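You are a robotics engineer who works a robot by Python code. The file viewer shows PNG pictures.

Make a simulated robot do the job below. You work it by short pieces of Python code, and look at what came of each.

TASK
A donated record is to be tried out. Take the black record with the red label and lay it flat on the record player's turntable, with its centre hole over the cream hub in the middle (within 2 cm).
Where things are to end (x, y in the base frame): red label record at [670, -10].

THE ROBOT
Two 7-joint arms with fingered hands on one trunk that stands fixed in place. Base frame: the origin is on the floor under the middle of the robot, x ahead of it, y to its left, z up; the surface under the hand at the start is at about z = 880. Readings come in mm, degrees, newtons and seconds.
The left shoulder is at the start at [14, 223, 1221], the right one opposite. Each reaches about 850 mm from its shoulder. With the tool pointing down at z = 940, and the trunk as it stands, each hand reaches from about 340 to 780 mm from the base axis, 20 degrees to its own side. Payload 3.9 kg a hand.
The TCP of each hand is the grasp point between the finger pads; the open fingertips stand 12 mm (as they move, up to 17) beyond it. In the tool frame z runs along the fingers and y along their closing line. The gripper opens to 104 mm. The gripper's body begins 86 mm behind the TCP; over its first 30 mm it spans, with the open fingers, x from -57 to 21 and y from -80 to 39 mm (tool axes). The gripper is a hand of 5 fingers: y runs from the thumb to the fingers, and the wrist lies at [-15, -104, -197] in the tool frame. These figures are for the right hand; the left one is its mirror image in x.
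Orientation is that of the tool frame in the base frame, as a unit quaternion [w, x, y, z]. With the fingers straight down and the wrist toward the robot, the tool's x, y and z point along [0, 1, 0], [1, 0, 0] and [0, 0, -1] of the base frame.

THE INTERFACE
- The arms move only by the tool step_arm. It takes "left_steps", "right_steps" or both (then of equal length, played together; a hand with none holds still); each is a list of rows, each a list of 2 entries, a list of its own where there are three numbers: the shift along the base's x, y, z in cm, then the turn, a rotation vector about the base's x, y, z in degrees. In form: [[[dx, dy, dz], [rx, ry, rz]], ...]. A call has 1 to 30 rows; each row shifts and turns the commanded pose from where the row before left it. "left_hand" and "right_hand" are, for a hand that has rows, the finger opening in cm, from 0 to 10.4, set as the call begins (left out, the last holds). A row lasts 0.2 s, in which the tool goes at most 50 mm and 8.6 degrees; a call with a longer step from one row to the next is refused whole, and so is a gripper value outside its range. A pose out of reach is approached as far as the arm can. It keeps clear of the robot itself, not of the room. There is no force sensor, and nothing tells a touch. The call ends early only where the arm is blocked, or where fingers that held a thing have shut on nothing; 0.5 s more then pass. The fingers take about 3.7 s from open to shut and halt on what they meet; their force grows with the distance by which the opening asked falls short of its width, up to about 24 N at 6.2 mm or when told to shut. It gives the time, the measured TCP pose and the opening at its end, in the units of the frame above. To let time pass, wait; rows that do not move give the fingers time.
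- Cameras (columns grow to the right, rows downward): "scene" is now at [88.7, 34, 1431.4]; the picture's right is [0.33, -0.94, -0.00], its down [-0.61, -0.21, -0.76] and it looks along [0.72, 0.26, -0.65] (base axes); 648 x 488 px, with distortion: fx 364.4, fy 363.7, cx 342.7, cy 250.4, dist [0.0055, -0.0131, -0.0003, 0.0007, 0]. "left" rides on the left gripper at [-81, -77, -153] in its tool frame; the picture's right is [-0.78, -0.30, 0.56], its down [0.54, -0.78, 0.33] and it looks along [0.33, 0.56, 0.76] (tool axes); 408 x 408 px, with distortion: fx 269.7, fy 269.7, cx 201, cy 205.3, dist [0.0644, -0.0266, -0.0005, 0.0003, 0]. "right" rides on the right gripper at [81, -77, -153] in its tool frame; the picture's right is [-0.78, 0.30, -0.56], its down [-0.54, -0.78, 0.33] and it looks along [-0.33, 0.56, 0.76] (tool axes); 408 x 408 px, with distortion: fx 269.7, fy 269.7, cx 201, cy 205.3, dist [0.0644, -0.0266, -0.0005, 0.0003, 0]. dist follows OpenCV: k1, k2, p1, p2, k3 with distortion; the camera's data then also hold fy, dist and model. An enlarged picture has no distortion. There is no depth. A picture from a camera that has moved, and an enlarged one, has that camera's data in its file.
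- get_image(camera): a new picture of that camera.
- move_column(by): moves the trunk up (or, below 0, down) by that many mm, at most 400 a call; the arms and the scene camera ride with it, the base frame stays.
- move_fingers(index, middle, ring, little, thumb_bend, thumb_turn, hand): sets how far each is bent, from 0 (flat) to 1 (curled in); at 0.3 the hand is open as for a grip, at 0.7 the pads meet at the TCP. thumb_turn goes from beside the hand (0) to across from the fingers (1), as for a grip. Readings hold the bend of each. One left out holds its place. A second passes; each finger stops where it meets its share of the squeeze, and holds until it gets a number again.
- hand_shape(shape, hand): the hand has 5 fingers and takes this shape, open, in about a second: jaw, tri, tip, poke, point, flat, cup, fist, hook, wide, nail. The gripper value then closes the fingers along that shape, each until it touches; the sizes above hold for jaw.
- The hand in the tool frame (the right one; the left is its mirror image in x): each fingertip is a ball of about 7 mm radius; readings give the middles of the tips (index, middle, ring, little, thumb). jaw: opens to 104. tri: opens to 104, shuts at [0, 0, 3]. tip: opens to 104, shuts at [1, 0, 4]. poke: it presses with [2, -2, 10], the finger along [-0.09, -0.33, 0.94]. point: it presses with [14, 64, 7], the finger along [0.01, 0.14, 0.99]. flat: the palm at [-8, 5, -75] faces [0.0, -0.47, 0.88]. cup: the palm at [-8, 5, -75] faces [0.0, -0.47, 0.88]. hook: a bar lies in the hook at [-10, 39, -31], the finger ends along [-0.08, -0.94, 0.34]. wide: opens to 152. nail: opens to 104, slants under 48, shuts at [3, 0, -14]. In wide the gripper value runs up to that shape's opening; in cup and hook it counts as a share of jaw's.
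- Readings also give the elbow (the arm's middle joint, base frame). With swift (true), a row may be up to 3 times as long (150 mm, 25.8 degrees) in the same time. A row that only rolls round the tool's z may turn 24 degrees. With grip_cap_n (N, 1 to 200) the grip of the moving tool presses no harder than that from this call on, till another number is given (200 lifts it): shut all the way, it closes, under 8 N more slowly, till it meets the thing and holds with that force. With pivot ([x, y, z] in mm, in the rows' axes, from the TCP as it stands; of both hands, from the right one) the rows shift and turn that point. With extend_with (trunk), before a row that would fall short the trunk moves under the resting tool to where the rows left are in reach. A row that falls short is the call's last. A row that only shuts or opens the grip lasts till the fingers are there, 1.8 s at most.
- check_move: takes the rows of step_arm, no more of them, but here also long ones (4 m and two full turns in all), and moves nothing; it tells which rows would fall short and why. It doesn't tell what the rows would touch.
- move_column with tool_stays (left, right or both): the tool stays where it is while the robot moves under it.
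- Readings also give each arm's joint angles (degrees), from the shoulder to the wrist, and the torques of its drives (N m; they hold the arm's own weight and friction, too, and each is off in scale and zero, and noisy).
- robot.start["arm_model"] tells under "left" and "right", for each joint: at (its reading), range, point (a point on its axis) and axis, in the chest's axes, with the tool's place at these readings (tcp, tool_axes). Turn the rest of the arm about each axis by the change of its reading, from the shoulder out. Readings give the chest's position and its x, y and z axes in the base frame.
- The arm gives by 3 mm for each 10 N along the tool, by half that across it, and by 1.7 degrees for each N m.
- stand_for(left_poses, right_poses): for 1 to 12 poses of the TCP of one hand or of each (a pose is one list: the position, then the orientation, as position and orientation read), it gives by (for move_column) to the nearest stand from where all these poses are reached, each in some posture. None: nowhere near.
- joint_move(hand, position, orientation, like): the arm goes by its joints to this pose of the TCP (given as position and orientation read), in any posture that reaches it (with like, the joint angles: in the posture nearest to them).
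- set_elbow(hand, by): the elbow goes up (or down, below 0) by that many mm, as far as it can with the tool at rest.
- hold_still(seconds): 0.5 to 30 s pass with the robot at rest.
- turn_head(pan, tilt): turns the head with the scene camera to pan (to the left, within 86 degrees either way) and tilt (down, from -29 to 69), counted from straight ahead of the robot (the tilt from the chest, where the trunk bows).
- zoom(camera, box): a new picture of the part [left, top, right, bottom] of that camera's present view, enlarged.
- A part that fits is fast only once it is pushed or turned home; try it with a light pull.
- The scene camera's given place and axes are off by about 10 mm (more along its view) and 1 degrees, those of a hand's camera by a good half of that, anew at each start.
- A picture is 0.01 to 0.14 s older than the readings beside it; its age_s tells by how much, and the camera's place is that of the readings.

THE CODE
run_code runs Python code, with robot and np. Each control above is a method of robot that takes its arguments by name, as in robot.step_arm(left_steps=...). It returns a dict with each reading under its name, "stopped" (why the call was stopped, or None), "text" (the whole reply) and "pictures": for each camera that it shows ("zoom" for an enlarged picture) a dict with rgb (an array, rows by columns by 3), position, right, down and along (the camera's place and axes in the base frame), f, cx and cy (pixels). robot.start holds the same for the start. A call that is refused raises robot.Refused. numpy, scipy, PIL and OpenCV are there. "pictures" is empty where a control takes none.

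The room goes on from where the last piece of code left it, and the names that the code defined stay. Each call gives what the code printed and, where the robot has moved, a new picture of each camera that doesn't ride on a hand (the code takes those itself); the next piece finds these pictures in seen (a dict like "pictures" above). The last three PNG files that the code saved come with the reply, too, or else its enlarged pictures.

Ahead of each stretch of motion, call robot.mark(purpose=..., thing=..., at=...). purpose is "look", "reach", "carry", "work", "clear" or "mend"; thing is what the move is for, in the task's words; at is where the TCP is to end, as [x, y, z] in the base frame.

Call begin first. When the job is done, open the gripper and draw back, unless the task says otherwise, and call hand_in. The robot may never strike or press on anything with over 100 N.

Request:
begin()

```text
The code runs in /workdir/runs/start0.
time: 0.0
left_position: [440.9, 372.9, 1241.9]
left_orientation: [0.0, 0.706, 0.708, 0.0]
left_opening: 103.7
left_shape: jaw
left_bend: [0.3, 0.3, 0.3, 0.3, 0.3, 0.97]
left_fingertips: [[-5.7, 57.7, 2.6], [10.8, 59.2, 4.3], [28.0, 59.7, 0.3], [43.1, 56.7, -19.1], [0.4, -58.6, 2.2]]
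left_joint angles: [-10.1, 119.5, 30.3, 103.2, 105.4, -65.7, 29.0]
left_joint torques: [6.94, 13.73, 7.5, -3.12, -0.59, 0.77, -0.06]
left_elbow: [60.2, 502.6, 1384.0]
right_position: [454.2, -97.9, 1242.6]
right_orientation: [0.0, 0.707, 0.707, -0.001]
right_opening: 103.6
right_shape: jaw
right_bend: [0.3, 0.3, 0.3, 0.3, 0.3, 0.97]
right_fingertips: [[6.3, 57.9, 3.4], [-10.8, 58.6, 4.5], [-27.8, 58.7, -0.4], [-42.6, 57.1, -19.1], [0.4, -59.1, 1.9]]
right_joint angles: [114.2, 33.8, -77.5, 104.9, -99.6, 97.5, -110.7]
right_joint torques: [13.45, -2.57, 6.26, -2.65, -0.8, -0.62, -0.02]
right_elbow: [272.2, -387.2, 1335.5]
trunk travel left (down, up): [-335.0, 56.0]
chest position: [-25.2, 1.6, 1219.2]
chest axes: [[0.9999, 0.0, -0.0136], [0.0, 1.0, -0.0011], [0.0136, 0.0011, 0.9999]]
head pan, tilt: [19.6, 39.6]
at 0 s; pictures: scene
```

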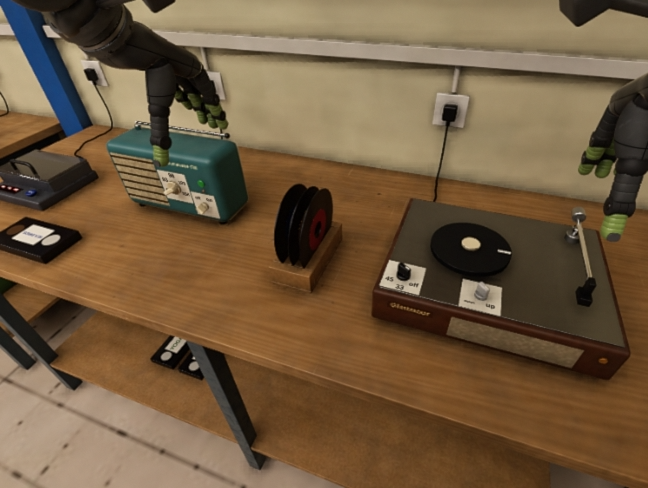

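```python
print(robot.start.keys())
print({k:v for k,v in robot.start['pictures']['scene'].items() if k!='rgb'})
print(robot.start['arm_model'])
z1=robot.zoom(camera='scene',box=[255,170,365,300])
z2=robot.zoom(camera='scene',box=[410,190,550,320])
for z in (z1,z2):
    print(z['text']); print({k:(v if k!='rgb' else v.shape) for k,v in z['pictures']['zoom'].items()})
```

```text
dict_keys(['stopped', 'text', 'time', 'left_position', 'left_orientation', 'left_opening', 'left_shape', 'left_bend', 'left_fingertips', 'left_joint angles', 'left_joint torques', 'left_elbow', 'right_position', 'right_orientation', 'right_opening', 'right_shape', 'right_bend', 'right_fingertips', 'right_joint angles', 'right_joint torques', 'right_elbow', 'trunk travel left (down, up)', 'chest position', 'chest axes', 'head pan, tilt', 'pictures', 'arm_model'])
{'position': array([  88.7,   34. , 1431.4]), 'right': array([ 0.3348, -0.9423, -0.0035]), 'down': array([-0.6108, -0.2141, -0.7623]), 'along': array([ 0.7176,  0.2574, -0.6472]), 'f': 364.4, 'cx': 342.7, 'cy': 250.4, 'fy': 363.7, 'dist': array([ 0.0055, -0.0131, -0.0003,  0.0007,  0.    ]), 'model': 'radial', 'age_s': 0.125}
{'left': {'at': [-10.15, 119.55, 30.34, 103.19, 105.44, -65.66, 29.03], 'range': [[-66.0, 170.0], [-23.0, 147.0], [-147.0, 147.0], [2.0, 144.0], [-164.0, 164.0], [-115.0, 115.0], [-172.0, 172.0]], 'point': [[39.2, 152.2, 0.8], [39.2, 221.7, 0.9], [47.7, 307.2, 48.7], [86.0, 501.6, 165.8], [177.4, 474.7, 192.3], [358.8, 383.9, 225.7], [392.6, 384.0, 182.2]], 'axis': [[0.0, -1.0, -0.0011], [0.9845, 0.0002, -0.1755], [-0.0866, -0.8694, -0.4864], [0.3655, 0.4265, -0.8273], [-0.8826, 0.4412, -0.1625], [-0.3824, -0.8746, -0.298], [-0.6131, -0.0012, 0.79]], 'slides': [False, False, False, False, False, False, False], 'tcp':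 [466.1, 369.2, 29.9], 'tool_axes': [[-0.0011, 1.0, 0.0006], [0.9999, 0.0011, 0.0141], [0.0141, 0.0006, -0.9999]]}, 'right': {'at': [114.21, 33.81, -77.49, 104.93, -99.6, 97.5, -110.75], 'range': [[-66.0, 170.0], [-23.0, 147.0], [-147.0, 147.0], [2.0, 144.0], [-164.0, 164.0], [-115.0, 115.0], [-172.0, 172.0]], 'point': [[39.2, -154.9, 0.4], [39.2, -224.4, 0.4], [113.6, -279.1, 33.8], [295.5, -390.6, 120.4], [331.3, -307.5, 160.0], [371.9, -116.9, 225.7], [405.6, -116.8, 182.2]], 'axis': [[0.0, -1.0, -0.0011], [0.4107, 0.001, -0.9118], [0.7576, -0.5568, 0.3406], [-0.5108, -0.1809, 0.8405], [0.1974, 0.9268, 0.3194], [-0.7398, 0.3547, -0.5717], [0.6119, 0.0014, -0.7909]], 'slides': [False, False, False, False, False, False, False], 'tcp': [478.9, -101.5, 29.9], 'tool_axes': [[-0.0005, 1.0, 0.0014], [0.9999, 0.0005, 0.0127], [0.0127, 0.0014, -0.9999]]}}
3.74 times; it has an f, cx and cy of its own
{'position': array([  88.7,   34. , 1431.4]), 'right': array([ 0.3348, -0.9423, -0.0035]), 'down': array([-0.6108, -0.2141, -0.7623]), 'along': array([ 0.7176,  0.2574, -0.6472]), 'f': 1363.8, 'cx': 446.4, 'cy': 301.3, 'age_s': 0.125, 'rgb': (488, 648, 3)}
3.75 times; it has an f, cx and cy of its own
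{'position': array([  88.7,   34. , 1431.4]), 'right': array([ 0.3348, -0.9423, -0.0035]), 'down': array([-0.6108, -0.2141, -0.7623]), 'along': array([ 0.7176,  0.2574, -0.6472]), 'f': 1364.7, 'cx': -189.6, 'cy': 226.3, 'age_s': 0.125, 'rgb': (488, 648, 3)}
at 0 s; pictures: 002_zoom.png, 003_zoom.png
```

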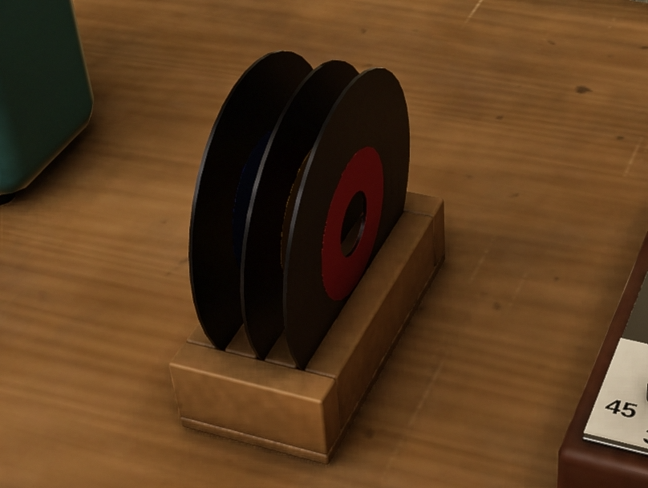

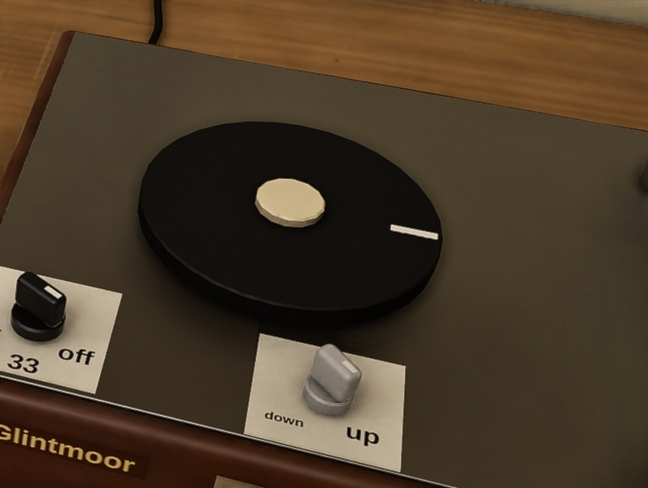

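```python
from PIL import Image
import cv2
def save(p,name,gamma=1.0,scale=1):
    a=p['rgb'].astype(float)/255
    a=(a**gamma*255).astype(np.uint8)
    im=Image.fromarray(a)
    if scale!=1: im=im.resize((int(im.width*scale),int(im.height*scale)),Image.LANCZOS)
    im.save(name)
L0=robot.get_image(camera='left')['pictures']['left']
R0=robot.get_image(camera='right')['pictures']['right']
S0=robot.get_image(camera='scene')['pictures']['scene']
save(L0,'L0.png',0.7,2);save(R0,'R0.png',0.7,2);save(S0,'S0.png',0.7,2)
for p in (L0,R0): print({k:v for k,v in p.items() if k!='rgb'})
```

```text
{'position': array([ 366.3,  291.6, 1395.2]), 'right': array([-0.2957, -0.7765, -0.5564]), 'down': array([-0.777 ,  0.5343, -0.3329]), 'along': array([ 0.5558,  0.334 , -0.7613]), 'f': 269.7, 'cx': 201.0, 'cy': 205.3, 'fy': 269.7, 'dist': array([ 0.0644, -0.0266, -0.0005,  0.0003,  0.    ]), 'model': 'radial', 'age_s': 0.119}
{'position': array([ 378.7,  -17.5, 1396.9]), 'right': array([ 0.2981, -0.7748,  0.5574]), 'down': array([-0.7762, -0.5368, -0.331 ]), 'along': array([ 0.5556, -0.334 , -0.7613]), 'f': 269.7, 'cx': 201.0, 'cy': 205.3, 'fy': 269.7, 'dist': array([ 0.0644, -0.0266, -0.0005,  0.0003,  0.    ]), 'model': 'radial', 'age_s': 0.11}
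at 0 s; pictures: L0.png, R0.png, S0.png
```

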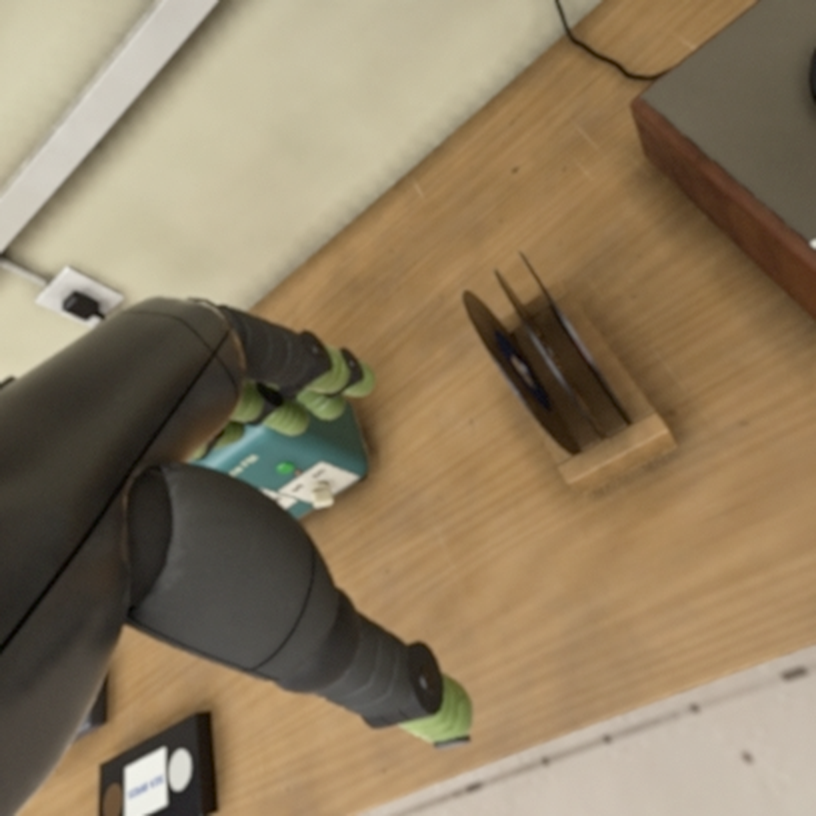

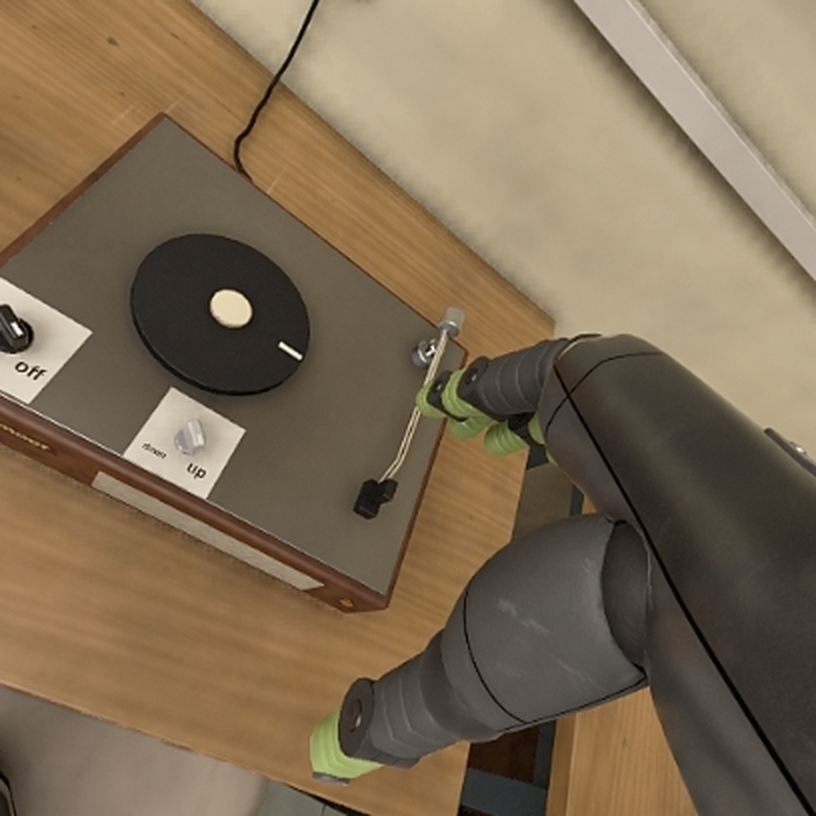

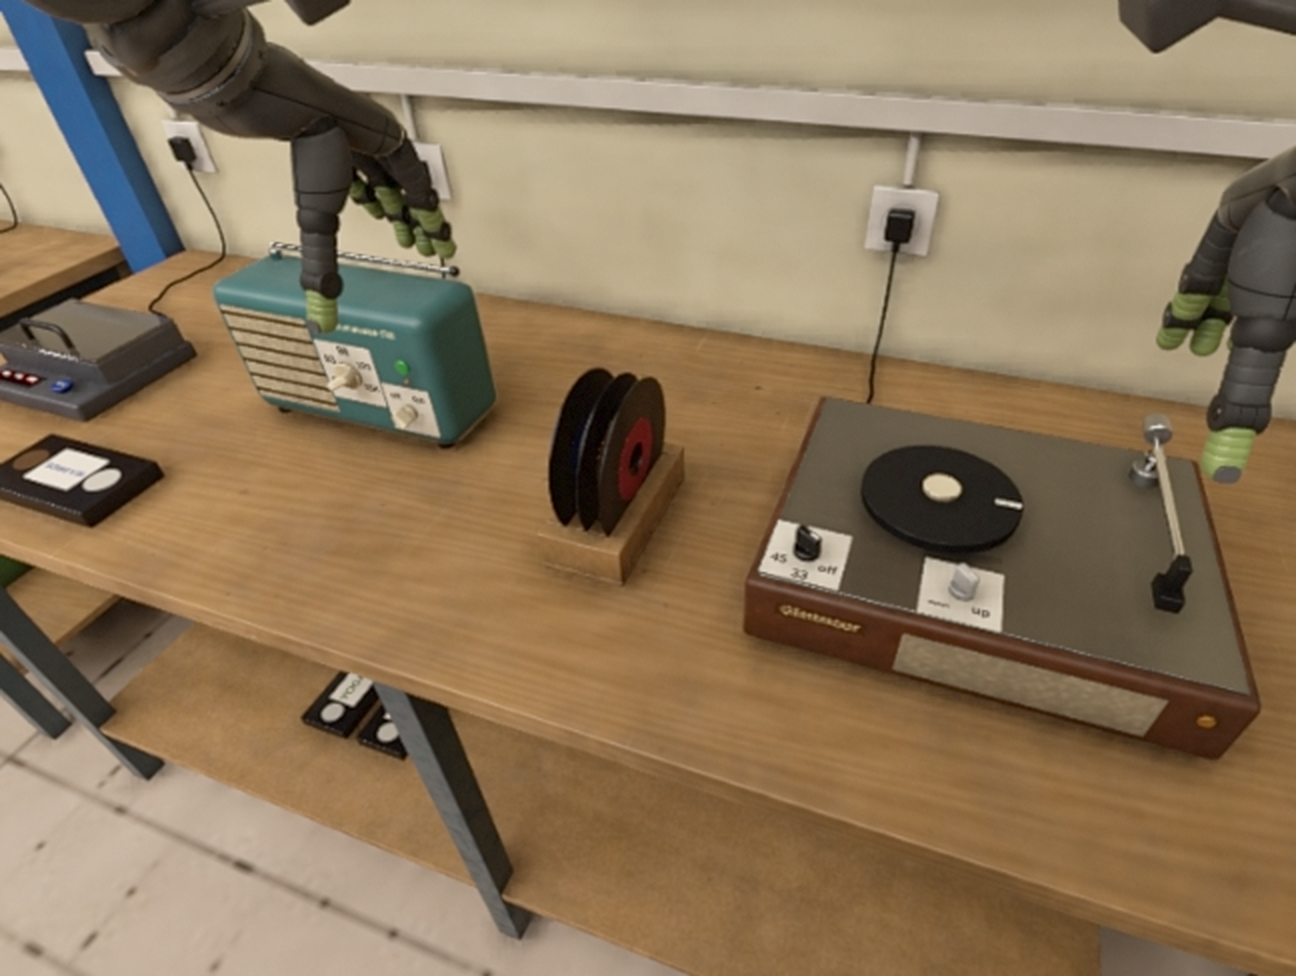

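```python
def zoom(cam,box,name,gamma=0.6,scale=2):
    p=robot.zoom(camera=cam,box=box)['pictures']['zoom']
    save(p,name,gamma,scale)
    return p
def ray(p,u,v):
    if 'dist' in p:
        K=np.array([[p['f'],0,p['cx']],[0,p.get('fy',p['f']),p['cy']],[0,0,1]])
        x,y=cv2.undistortPoints(np.array([[[u,v]]],float),K,np.array(p['dist']))[0,0]
    else:
        x=(u-p['cx'])/p['f'];y=(v-p['cy'])/p['f']
    d=np.array(p['right'])*x+np.array(p['down'])*y+np.array(p['along'])
    return np.array(p['position'],float),d/np.linalg.norm(d)
def proj(p,P):
    P=np.atleast_2d(np.array(P,float))-p['position']
    c=np.stack([P@p['right'],P@p['down'],P@p['along']],1)
    K=np.array([[p['f'],0,p['cx']],[0,p.get('fy',p['f']),p['cy']],[0,0,1]])
    d=np.array(p['dist']) if 'dist' in p else np.zeros(5)
    return cv2.projectPoints(c.reshape(-1,1,3),np.zeros(3),np.zeros(3),K,d)[0].reshape(-1,2)
def onz(p,u,v,z):
    o,d=ray(p,u,v); return o+d*(z-o[2])/d[2]
def tri(*rays):
    A=np.zeros((3,3));b=np.zeros(3)
    for o,d in rays:
        M=np.eye(3)-np.outer(d,d);A+=M;b+=M@o
    P=np.linalg.solve(A,b)
    return P,[float(np.linalg.norm(np.cross(P-o,d))) for o,d in rays]
np.set_printoptions(precision=2,suppress=True)
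ZL=zoom('left',[220,115,350,255],'ZL.png',0.6,2.5)
ZS=zoom('scene',[255,175,360,297],'ZS.png',0.5,2)
ZR=zoom('right',[40,95,180,235],'ZR.png',0.6,2.5)
print(ZL['rgb'].shape,ZS['rgb'].shape,ZR['rgb'].shape)
```

```text
(408, 408, 3) (488, 648, 3) (408, 408, 3)
at 0 s; pictures: ZL.png, ZS.png, ZR.png
```

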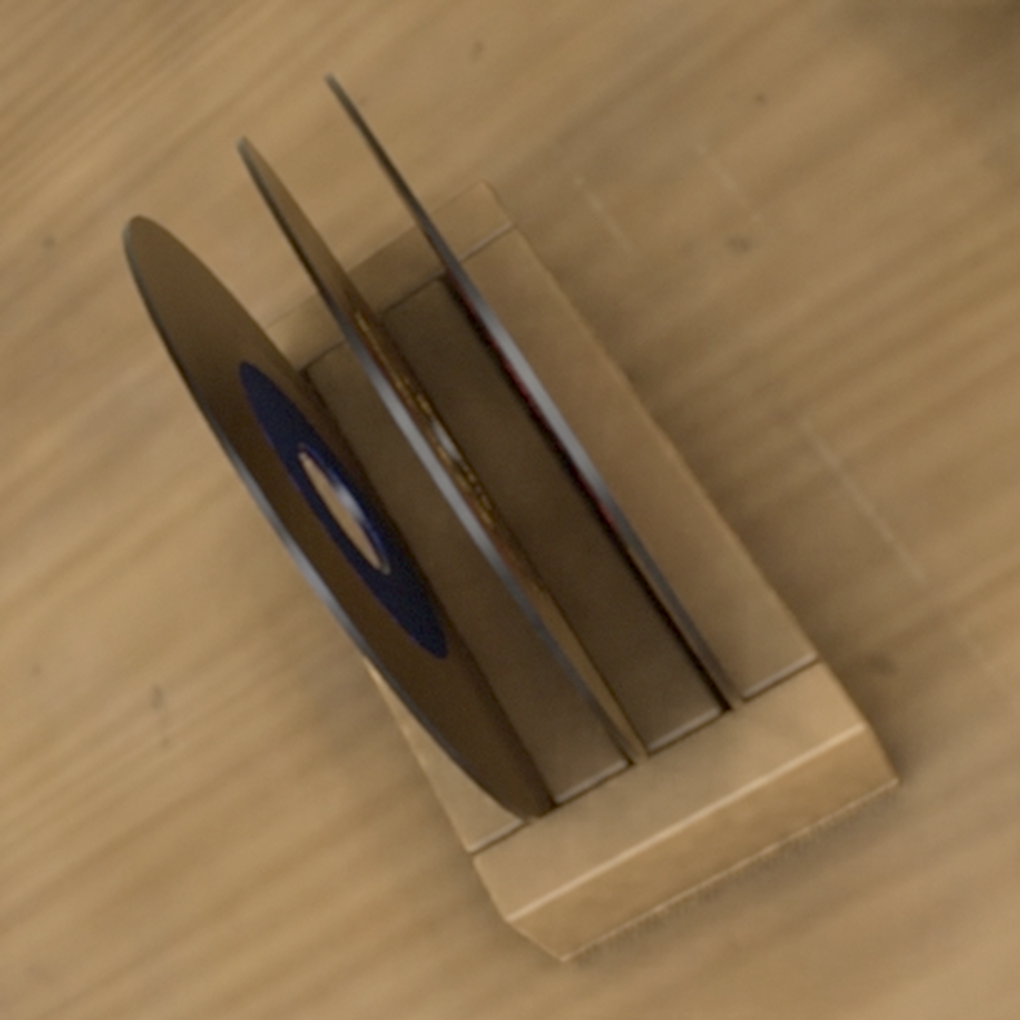

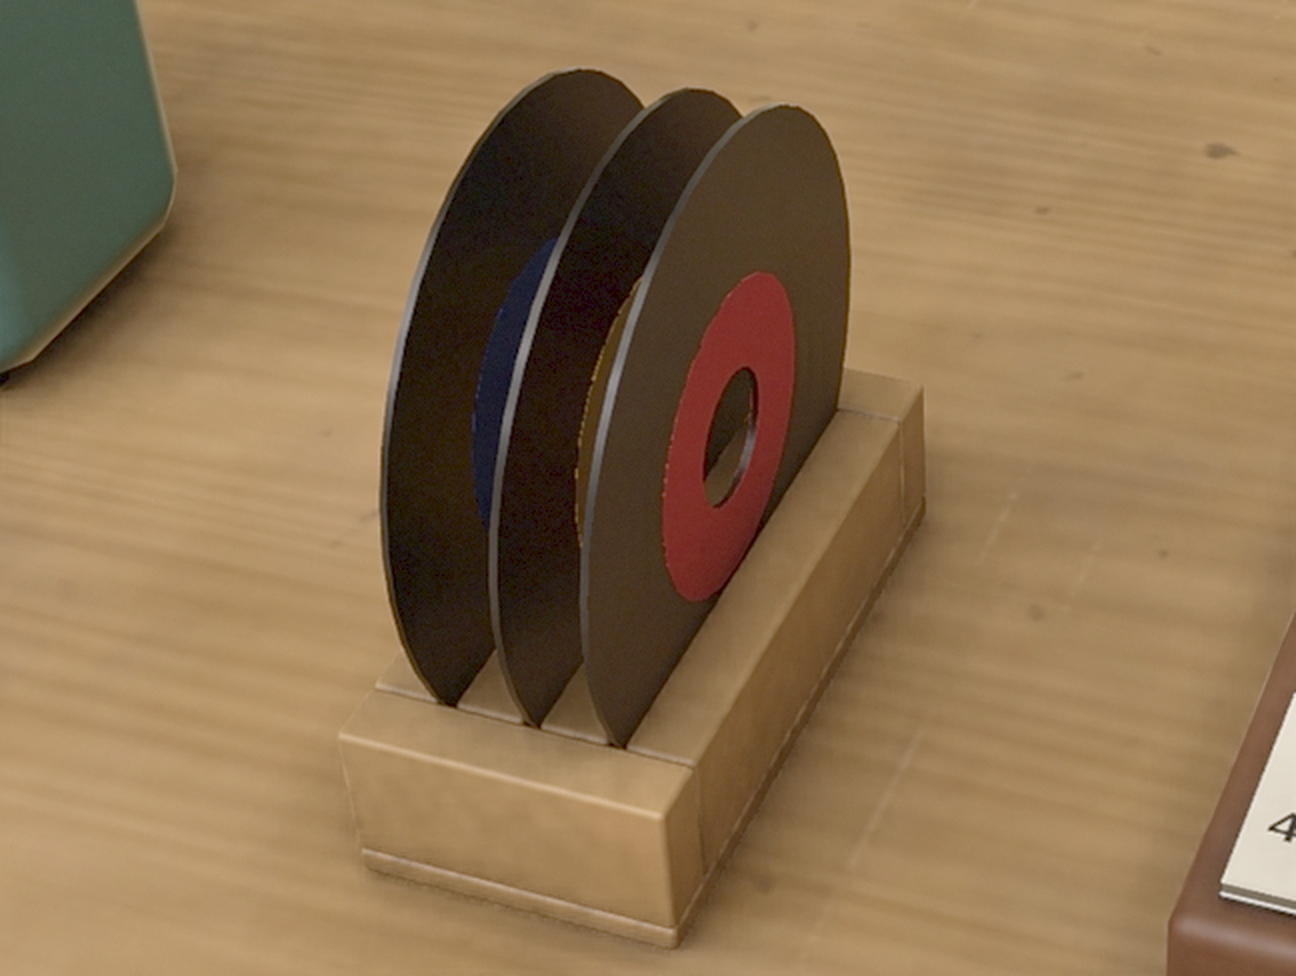

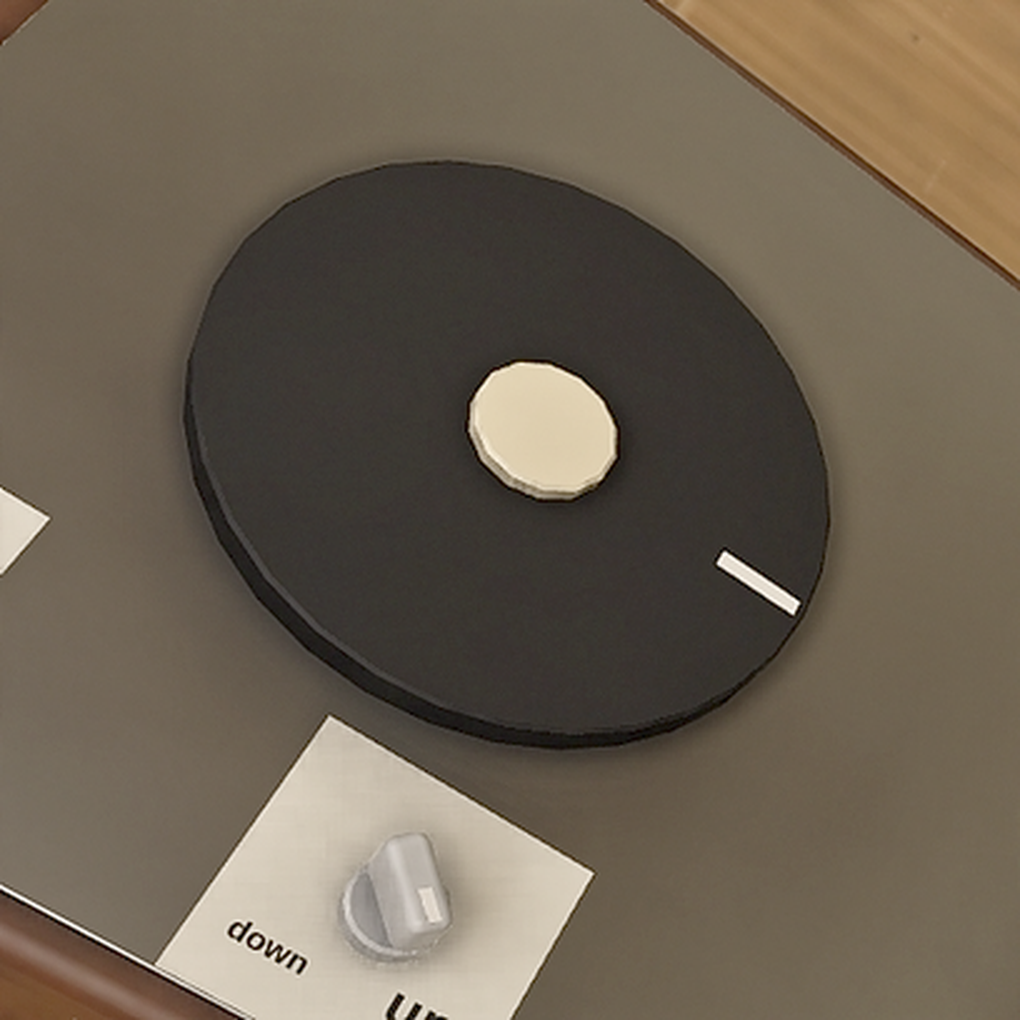

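```python
def rs(p,u,v,s): return ray(p,(u+0.5)/s-0.5,(v+0.5)/s-0.5)
Z2=z2['pictures']['zoom']
pairs={'rack top near left':((508,920),(340,737)),'rack top near right':((863,725),(668,813)),'rack bot near left':((563,962),(366,866)),'rack bot near right':((899,781),(678,948)),
'rack top far right':((485,181),(922,385)),'seam near right':((819,658),(695,766)),'seam near left':((471,853),(376,686)),'seam far right':((514,226),(901,421)),'slot red near':((738,705),(620,747)),'slot mid near':((641,758),(535,727)),'slot blue near':((542,813),(450,706))}
rackP={}
for k,(a,b) in pairs.items():
    P,e=tri(rs(ZL,*a,2.5),rs(ZS,*b,2));rackP[k]=P;print(k,P,np.round(e,1))
pairs2={'hub':((544,426),(290,199)),'mark in':((721,559),(391,229)),'mark out':((797,607),(438,236)),'lab tl':((330,715),(260,334)),'lab tr':((594,874),(406,366)),'lab bl':((157,962),(245,433)),'lab2 tr':((49,519),(122,294))}
for k,(a,b) in pairs2.items():
    P,e=tri(rs(ZR,*a,2.5),rs(Z2,*b,1));print(k,P,np.round(e,1))
print('player far left',tri(rs(L0,636,99,2),rs(R0,164,114,2),rs(S0,823,398,2)),tri(rs(L0,636,99,2),rs(R0,164,114,2)))
```

```text
rack top near left [547.74 367.48 921.34] [7.9 7.9]
rack top near right [546.49 274.86 924.15] [8. 8.]
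rack bot near left [548.54 367.95 873.22] [8.4 8.4]
rack bot near right [546.98 274.92 875.47] [7.4 7.4]
rack top far right [740.69 275.   921.03] [6. 6.]
seam near right [565.65 274.9  923.28] [7.2 7.2]
seam near left [567.52 367.49 921.9 ] [8. 8.]
seam far right [722.39 275.35 920.43] [6.4 6.4]
slot red near [565.32 295.59 923.85] [7.3 7.3]
slot mid near [566.9  320.78 921.77] [7.6 7.6]
slot blue near [568.86 347.43 919.25] [8.5 8.5]
hub [ 644.28  -11.99 1016.18] [0.5 0.5]
mark in [ 646.2   -59.91 1009.27] [0.5 0.5]
mark out [ 645.68  -80.31 1011.19] [0.3 0.3]
lab tl [568.6   -9.8  995.11] [0.8 0.8]
lab tr [567.73 -71.98 996.8 ] [0.9 0.9]
lab bl [506.83  -9.89 994.7 ] [1. 1.]
lab2 tr [573.13  53.37 996.08] [0.7 0.7]
player far left (array([824.82, 132.69, 968.11]), [3.31465333809388, 5.031852481302627, 6.249643550857056]) (array([825.95, 135.02, 963.96]), [2.707902345243502, 2.7079023452433963])
at 0 s; pictures: none, as the robot has not moved
```

```python
ZSl=zoom('scene',[130,70,250,175],'a.png',0.6,2)
ZSr=zoom('scene',[560,135,648,250],'b.png',0.6,2)
ZSp=zoom('scene',[360,180,648,396],'c.png',0.6,2)
from scipy.spatial.transform import Rotation as Rot
def Rq(q): return Rot.from_quat([q[1],q[2],q[3],q[0]]).as_matrix()
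def tips(r,h): return np.array(r[h+'_position'])+np.array(r[h+'_fingertips'])@Rq(r[h+'_orientation']).T
st=robot.start
print(proj(ZSl,tips(st,'left'))*2+.5);print(proj(ZSr,tips(st,'right'))*2+.5)
print(proj(L0,tips(st,'left'))*2+.5);print(proj(R0,tips(st,'right'))*2+.5)
```

```text
[[885.47 502.31]
 [800.87 496.35]
 [700.63 455.28]
 [568.47 320.5 ]
 [301.89 828.85]]
[[ 466.97  316.74]
 [ 611.61  343.12]
 [ 781.81  329.34]
 [1001.6   214.49]
 [ 699.59  842.2 ]]
[[374.69 385.23]
 [346.13 405.88]
 [309.57 423.73]
 [250.33 434.35]
 [468.13 705.22]]
[[425.24 382.68]
 [455.27 405.03]
 [492.68 422.64]
 [550.51 430.56]
 [331.16 701.21]]
at 0 s; pictures: a.png, b.png, c.png
```

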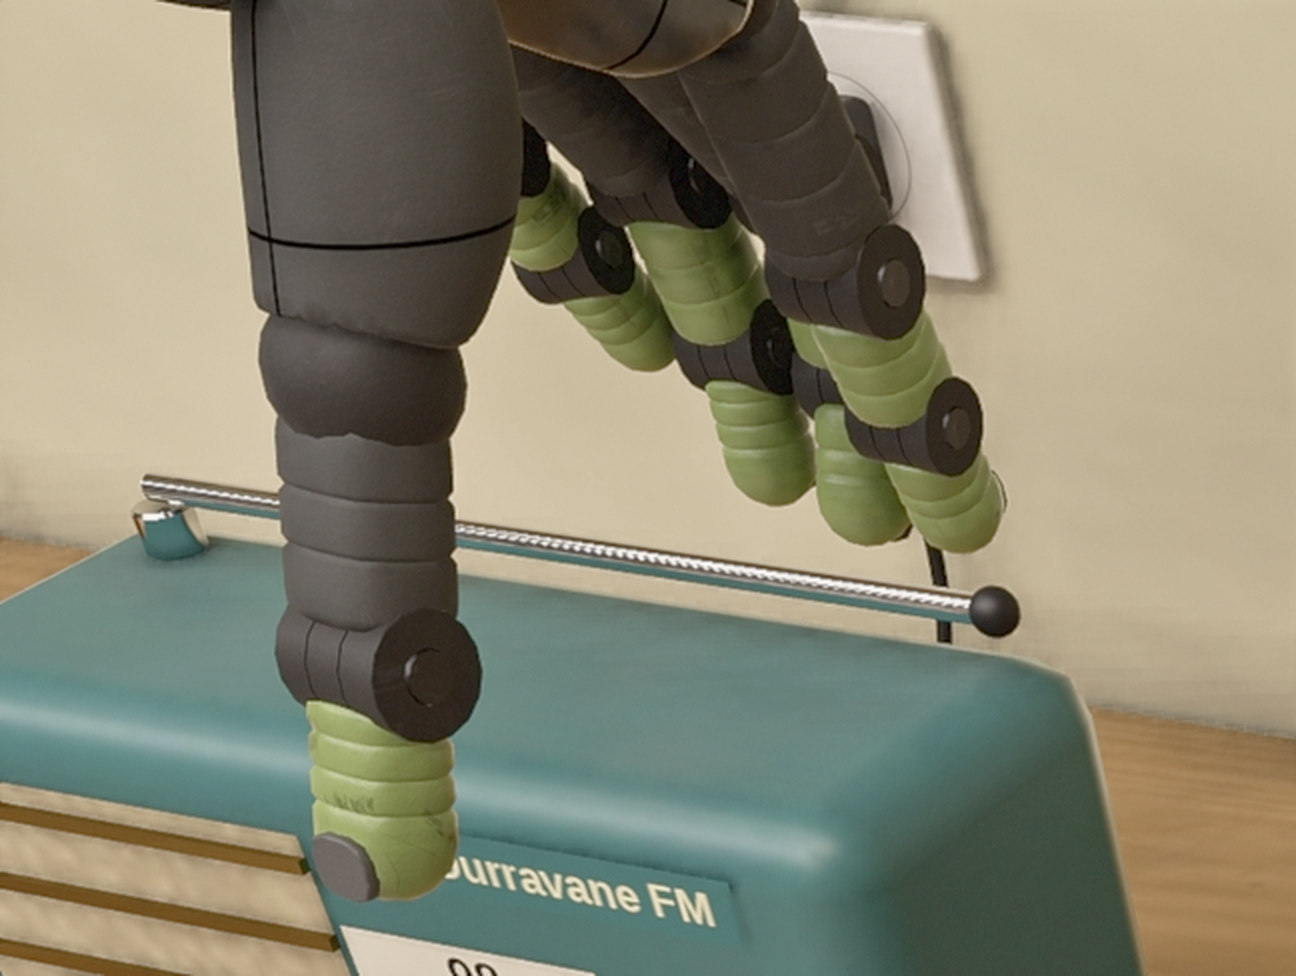

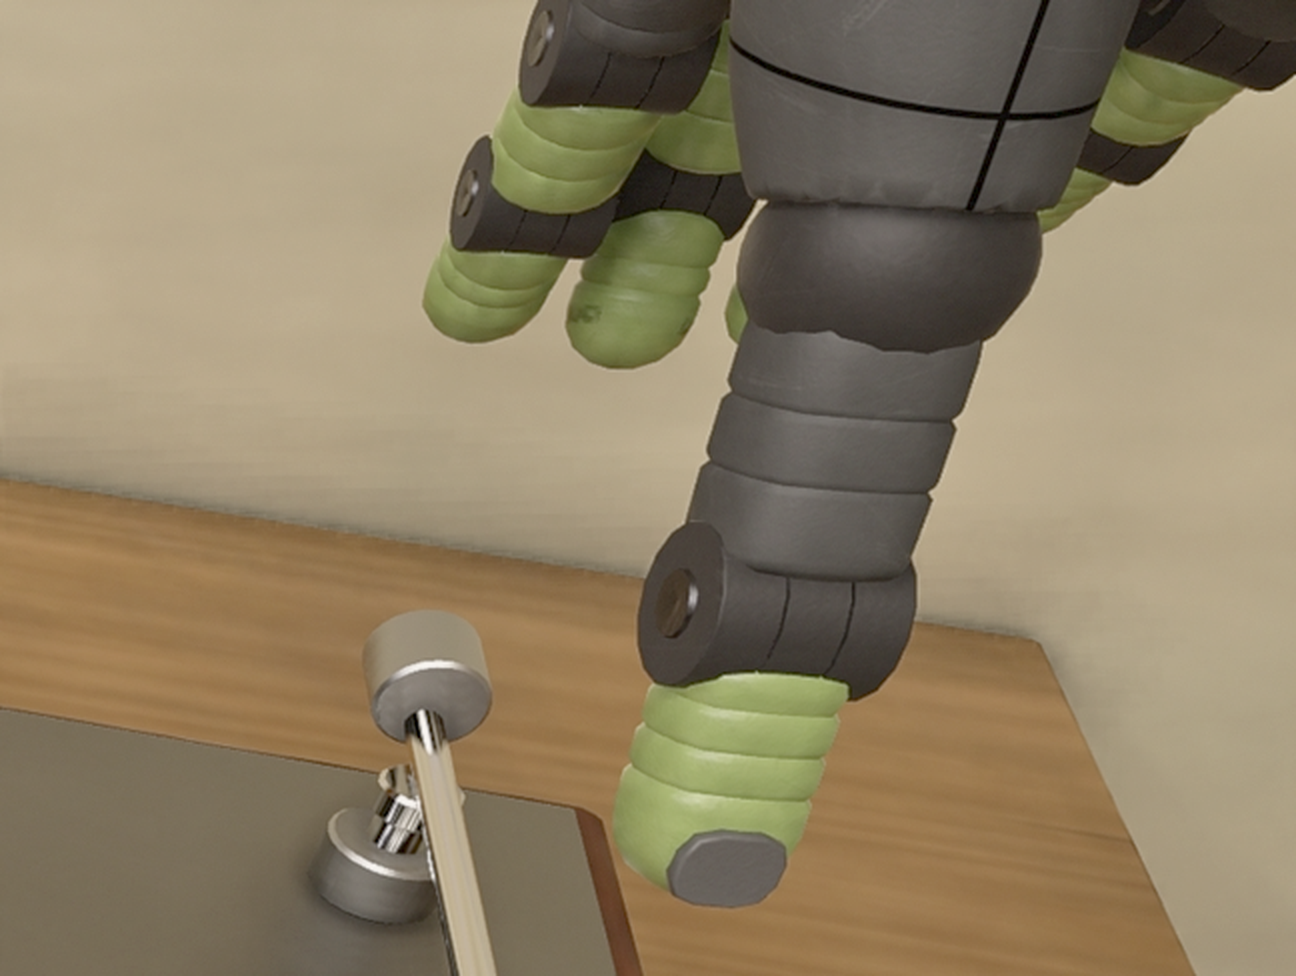

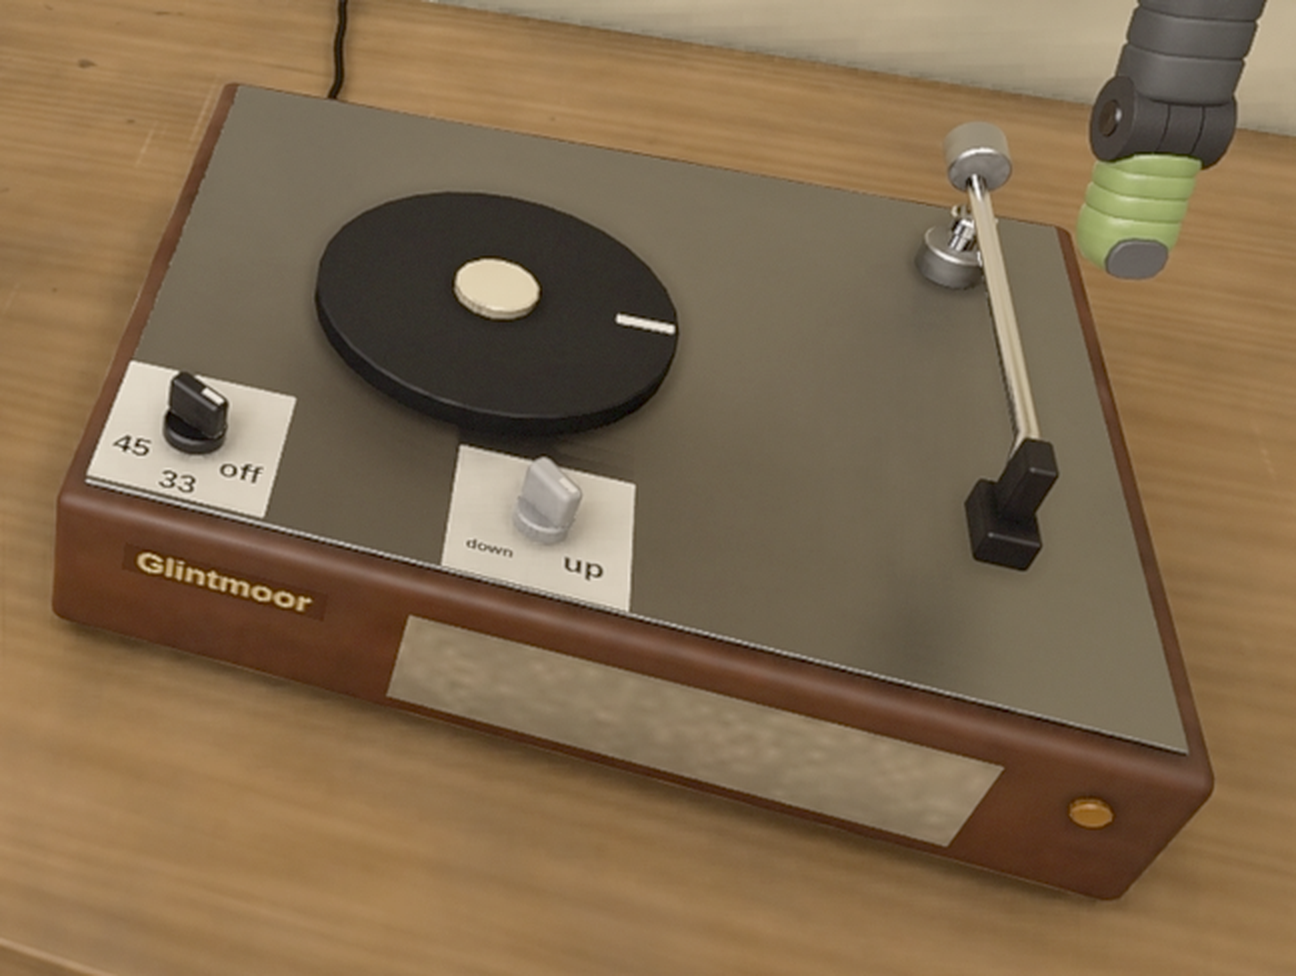

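```python
ZRp=zoom('right',[0,0,320,320],'a.png',0.7,3)
ZLp=zoom('left',[230,0,408,178],'b.png',0.7,2.5)
ZLf=zoom('left',[100,140,200,240],'c.png',0.7,2.5)
print(proj(ZLf,tips(st,'left'))*2.5+.75)
```

```text
[[ 886.06  533.49]
 [ 740.17  639.1 ]
 [ 553.84  730.25]
 [ 253.69  784.18]
 [1358.15 2145.78]]
at 0 s; pictures: a.png, b.png, c.png
```

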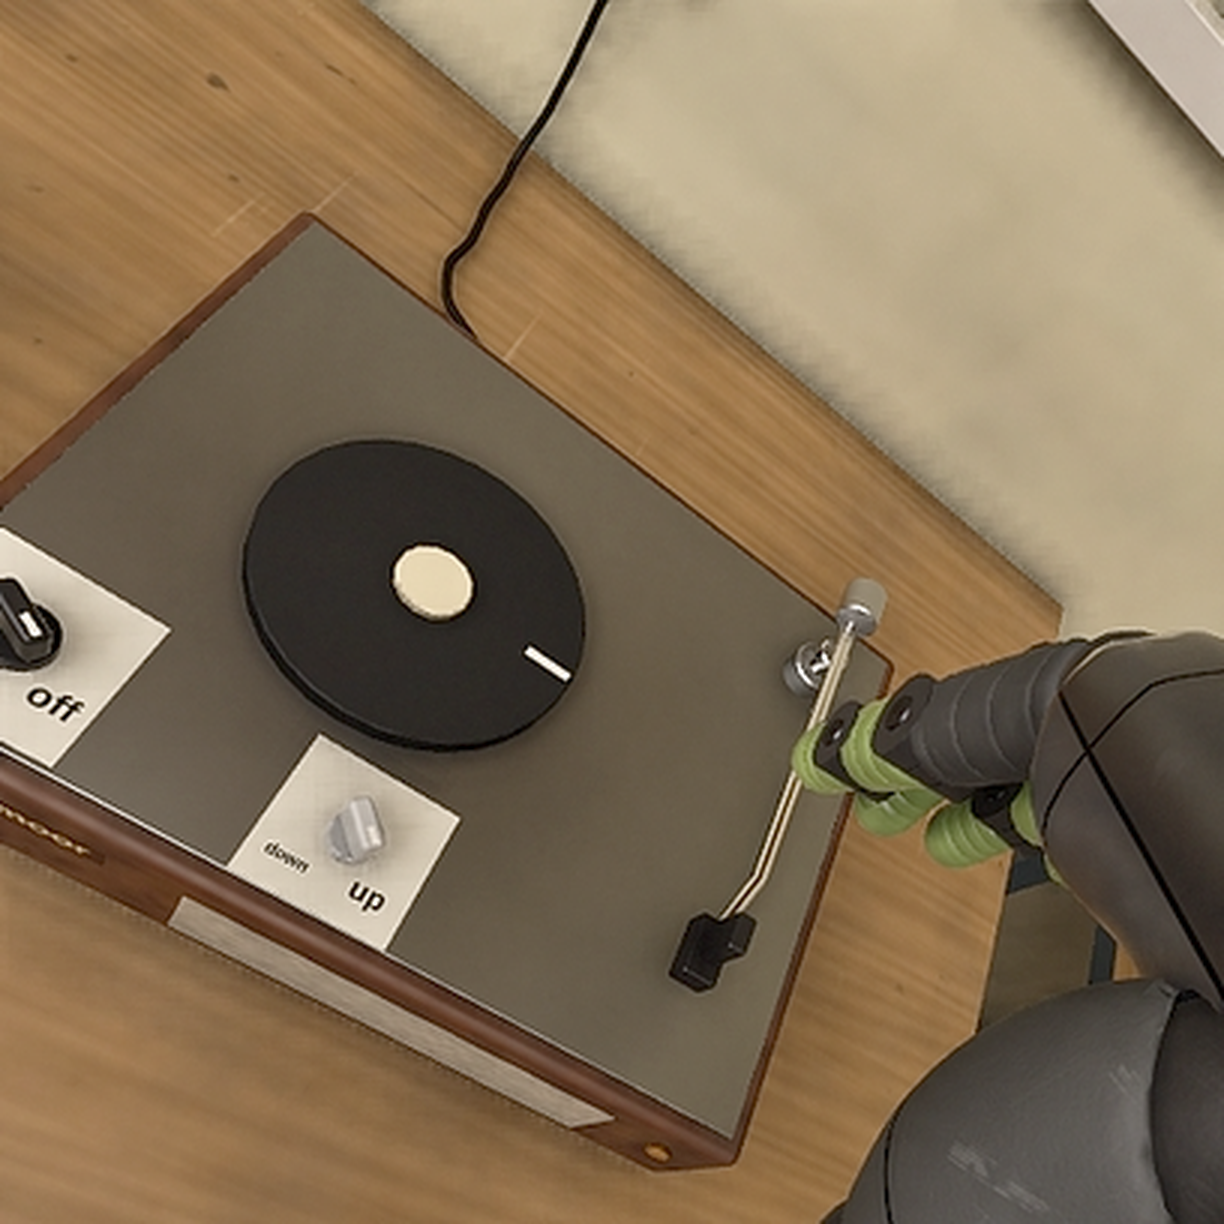

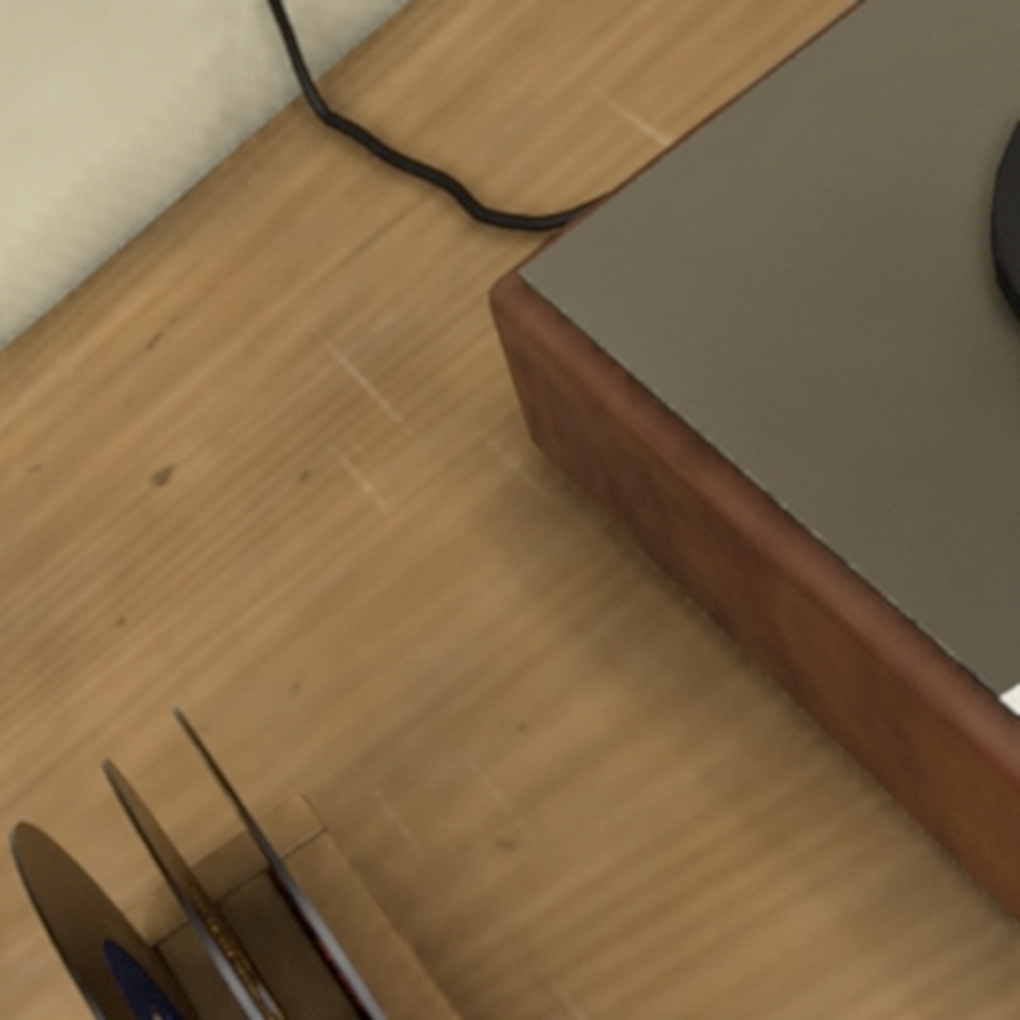

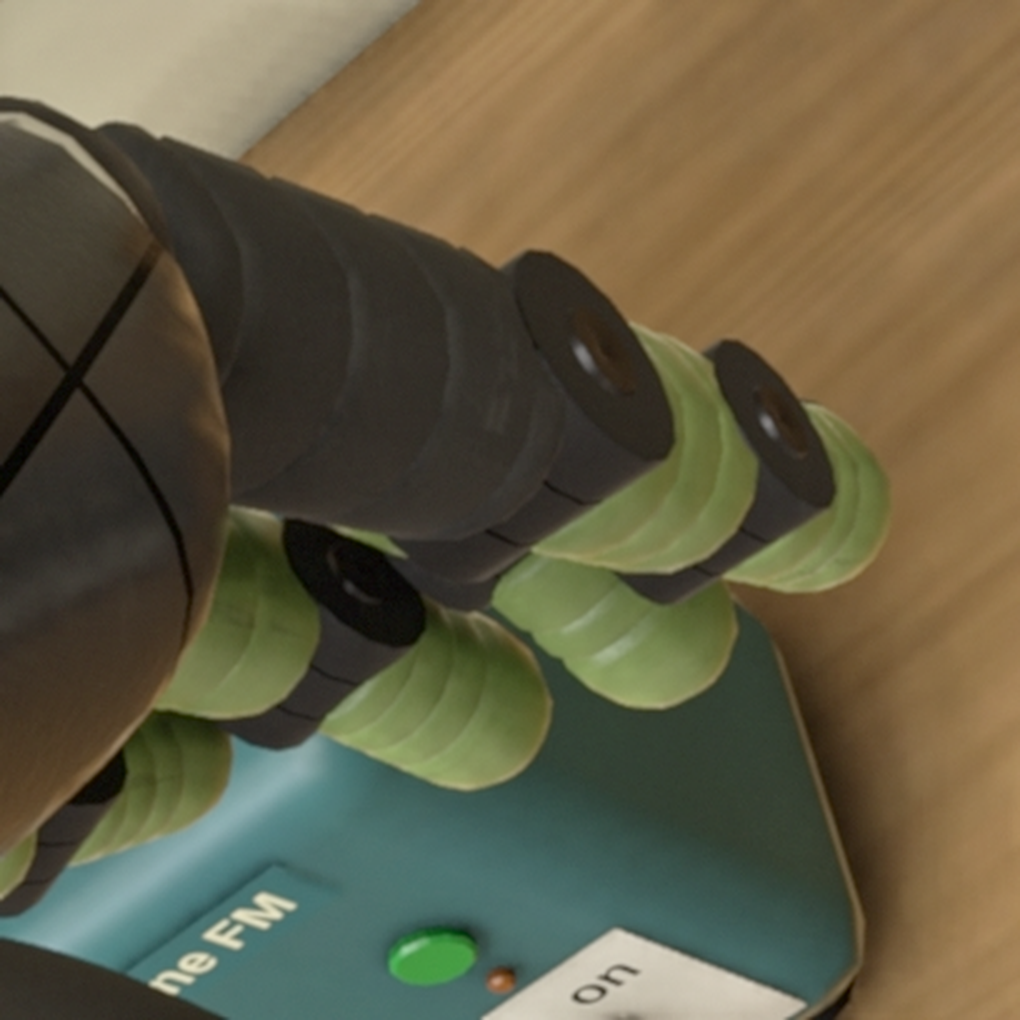

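```python
ZLt=zoom('left',[170,300,270,400],'a.png',0.7,2)
ZRf=zoom('right',[195,145,295,245],'b.png',0.7,2)
ZRt=zoom('right',[130,305,230,405],'c.png',0.7,2)
print(proj(ZLt,tips(st,'left'))[4]*2+.5,proj(ZRf,tips(st,'right'))[:4]*2+.5,proj(ZRt,tips(st,'right'))[4]*2+.5)
```

```text
[519.51 431.4 ] [[144.5  375.48]
 [267.26 466.9 ]
 [419.75 538.86]
 [654.06 571.02]] [289.83 375.99]
at 0 s; pictures: a.png, b.png, c.png
```

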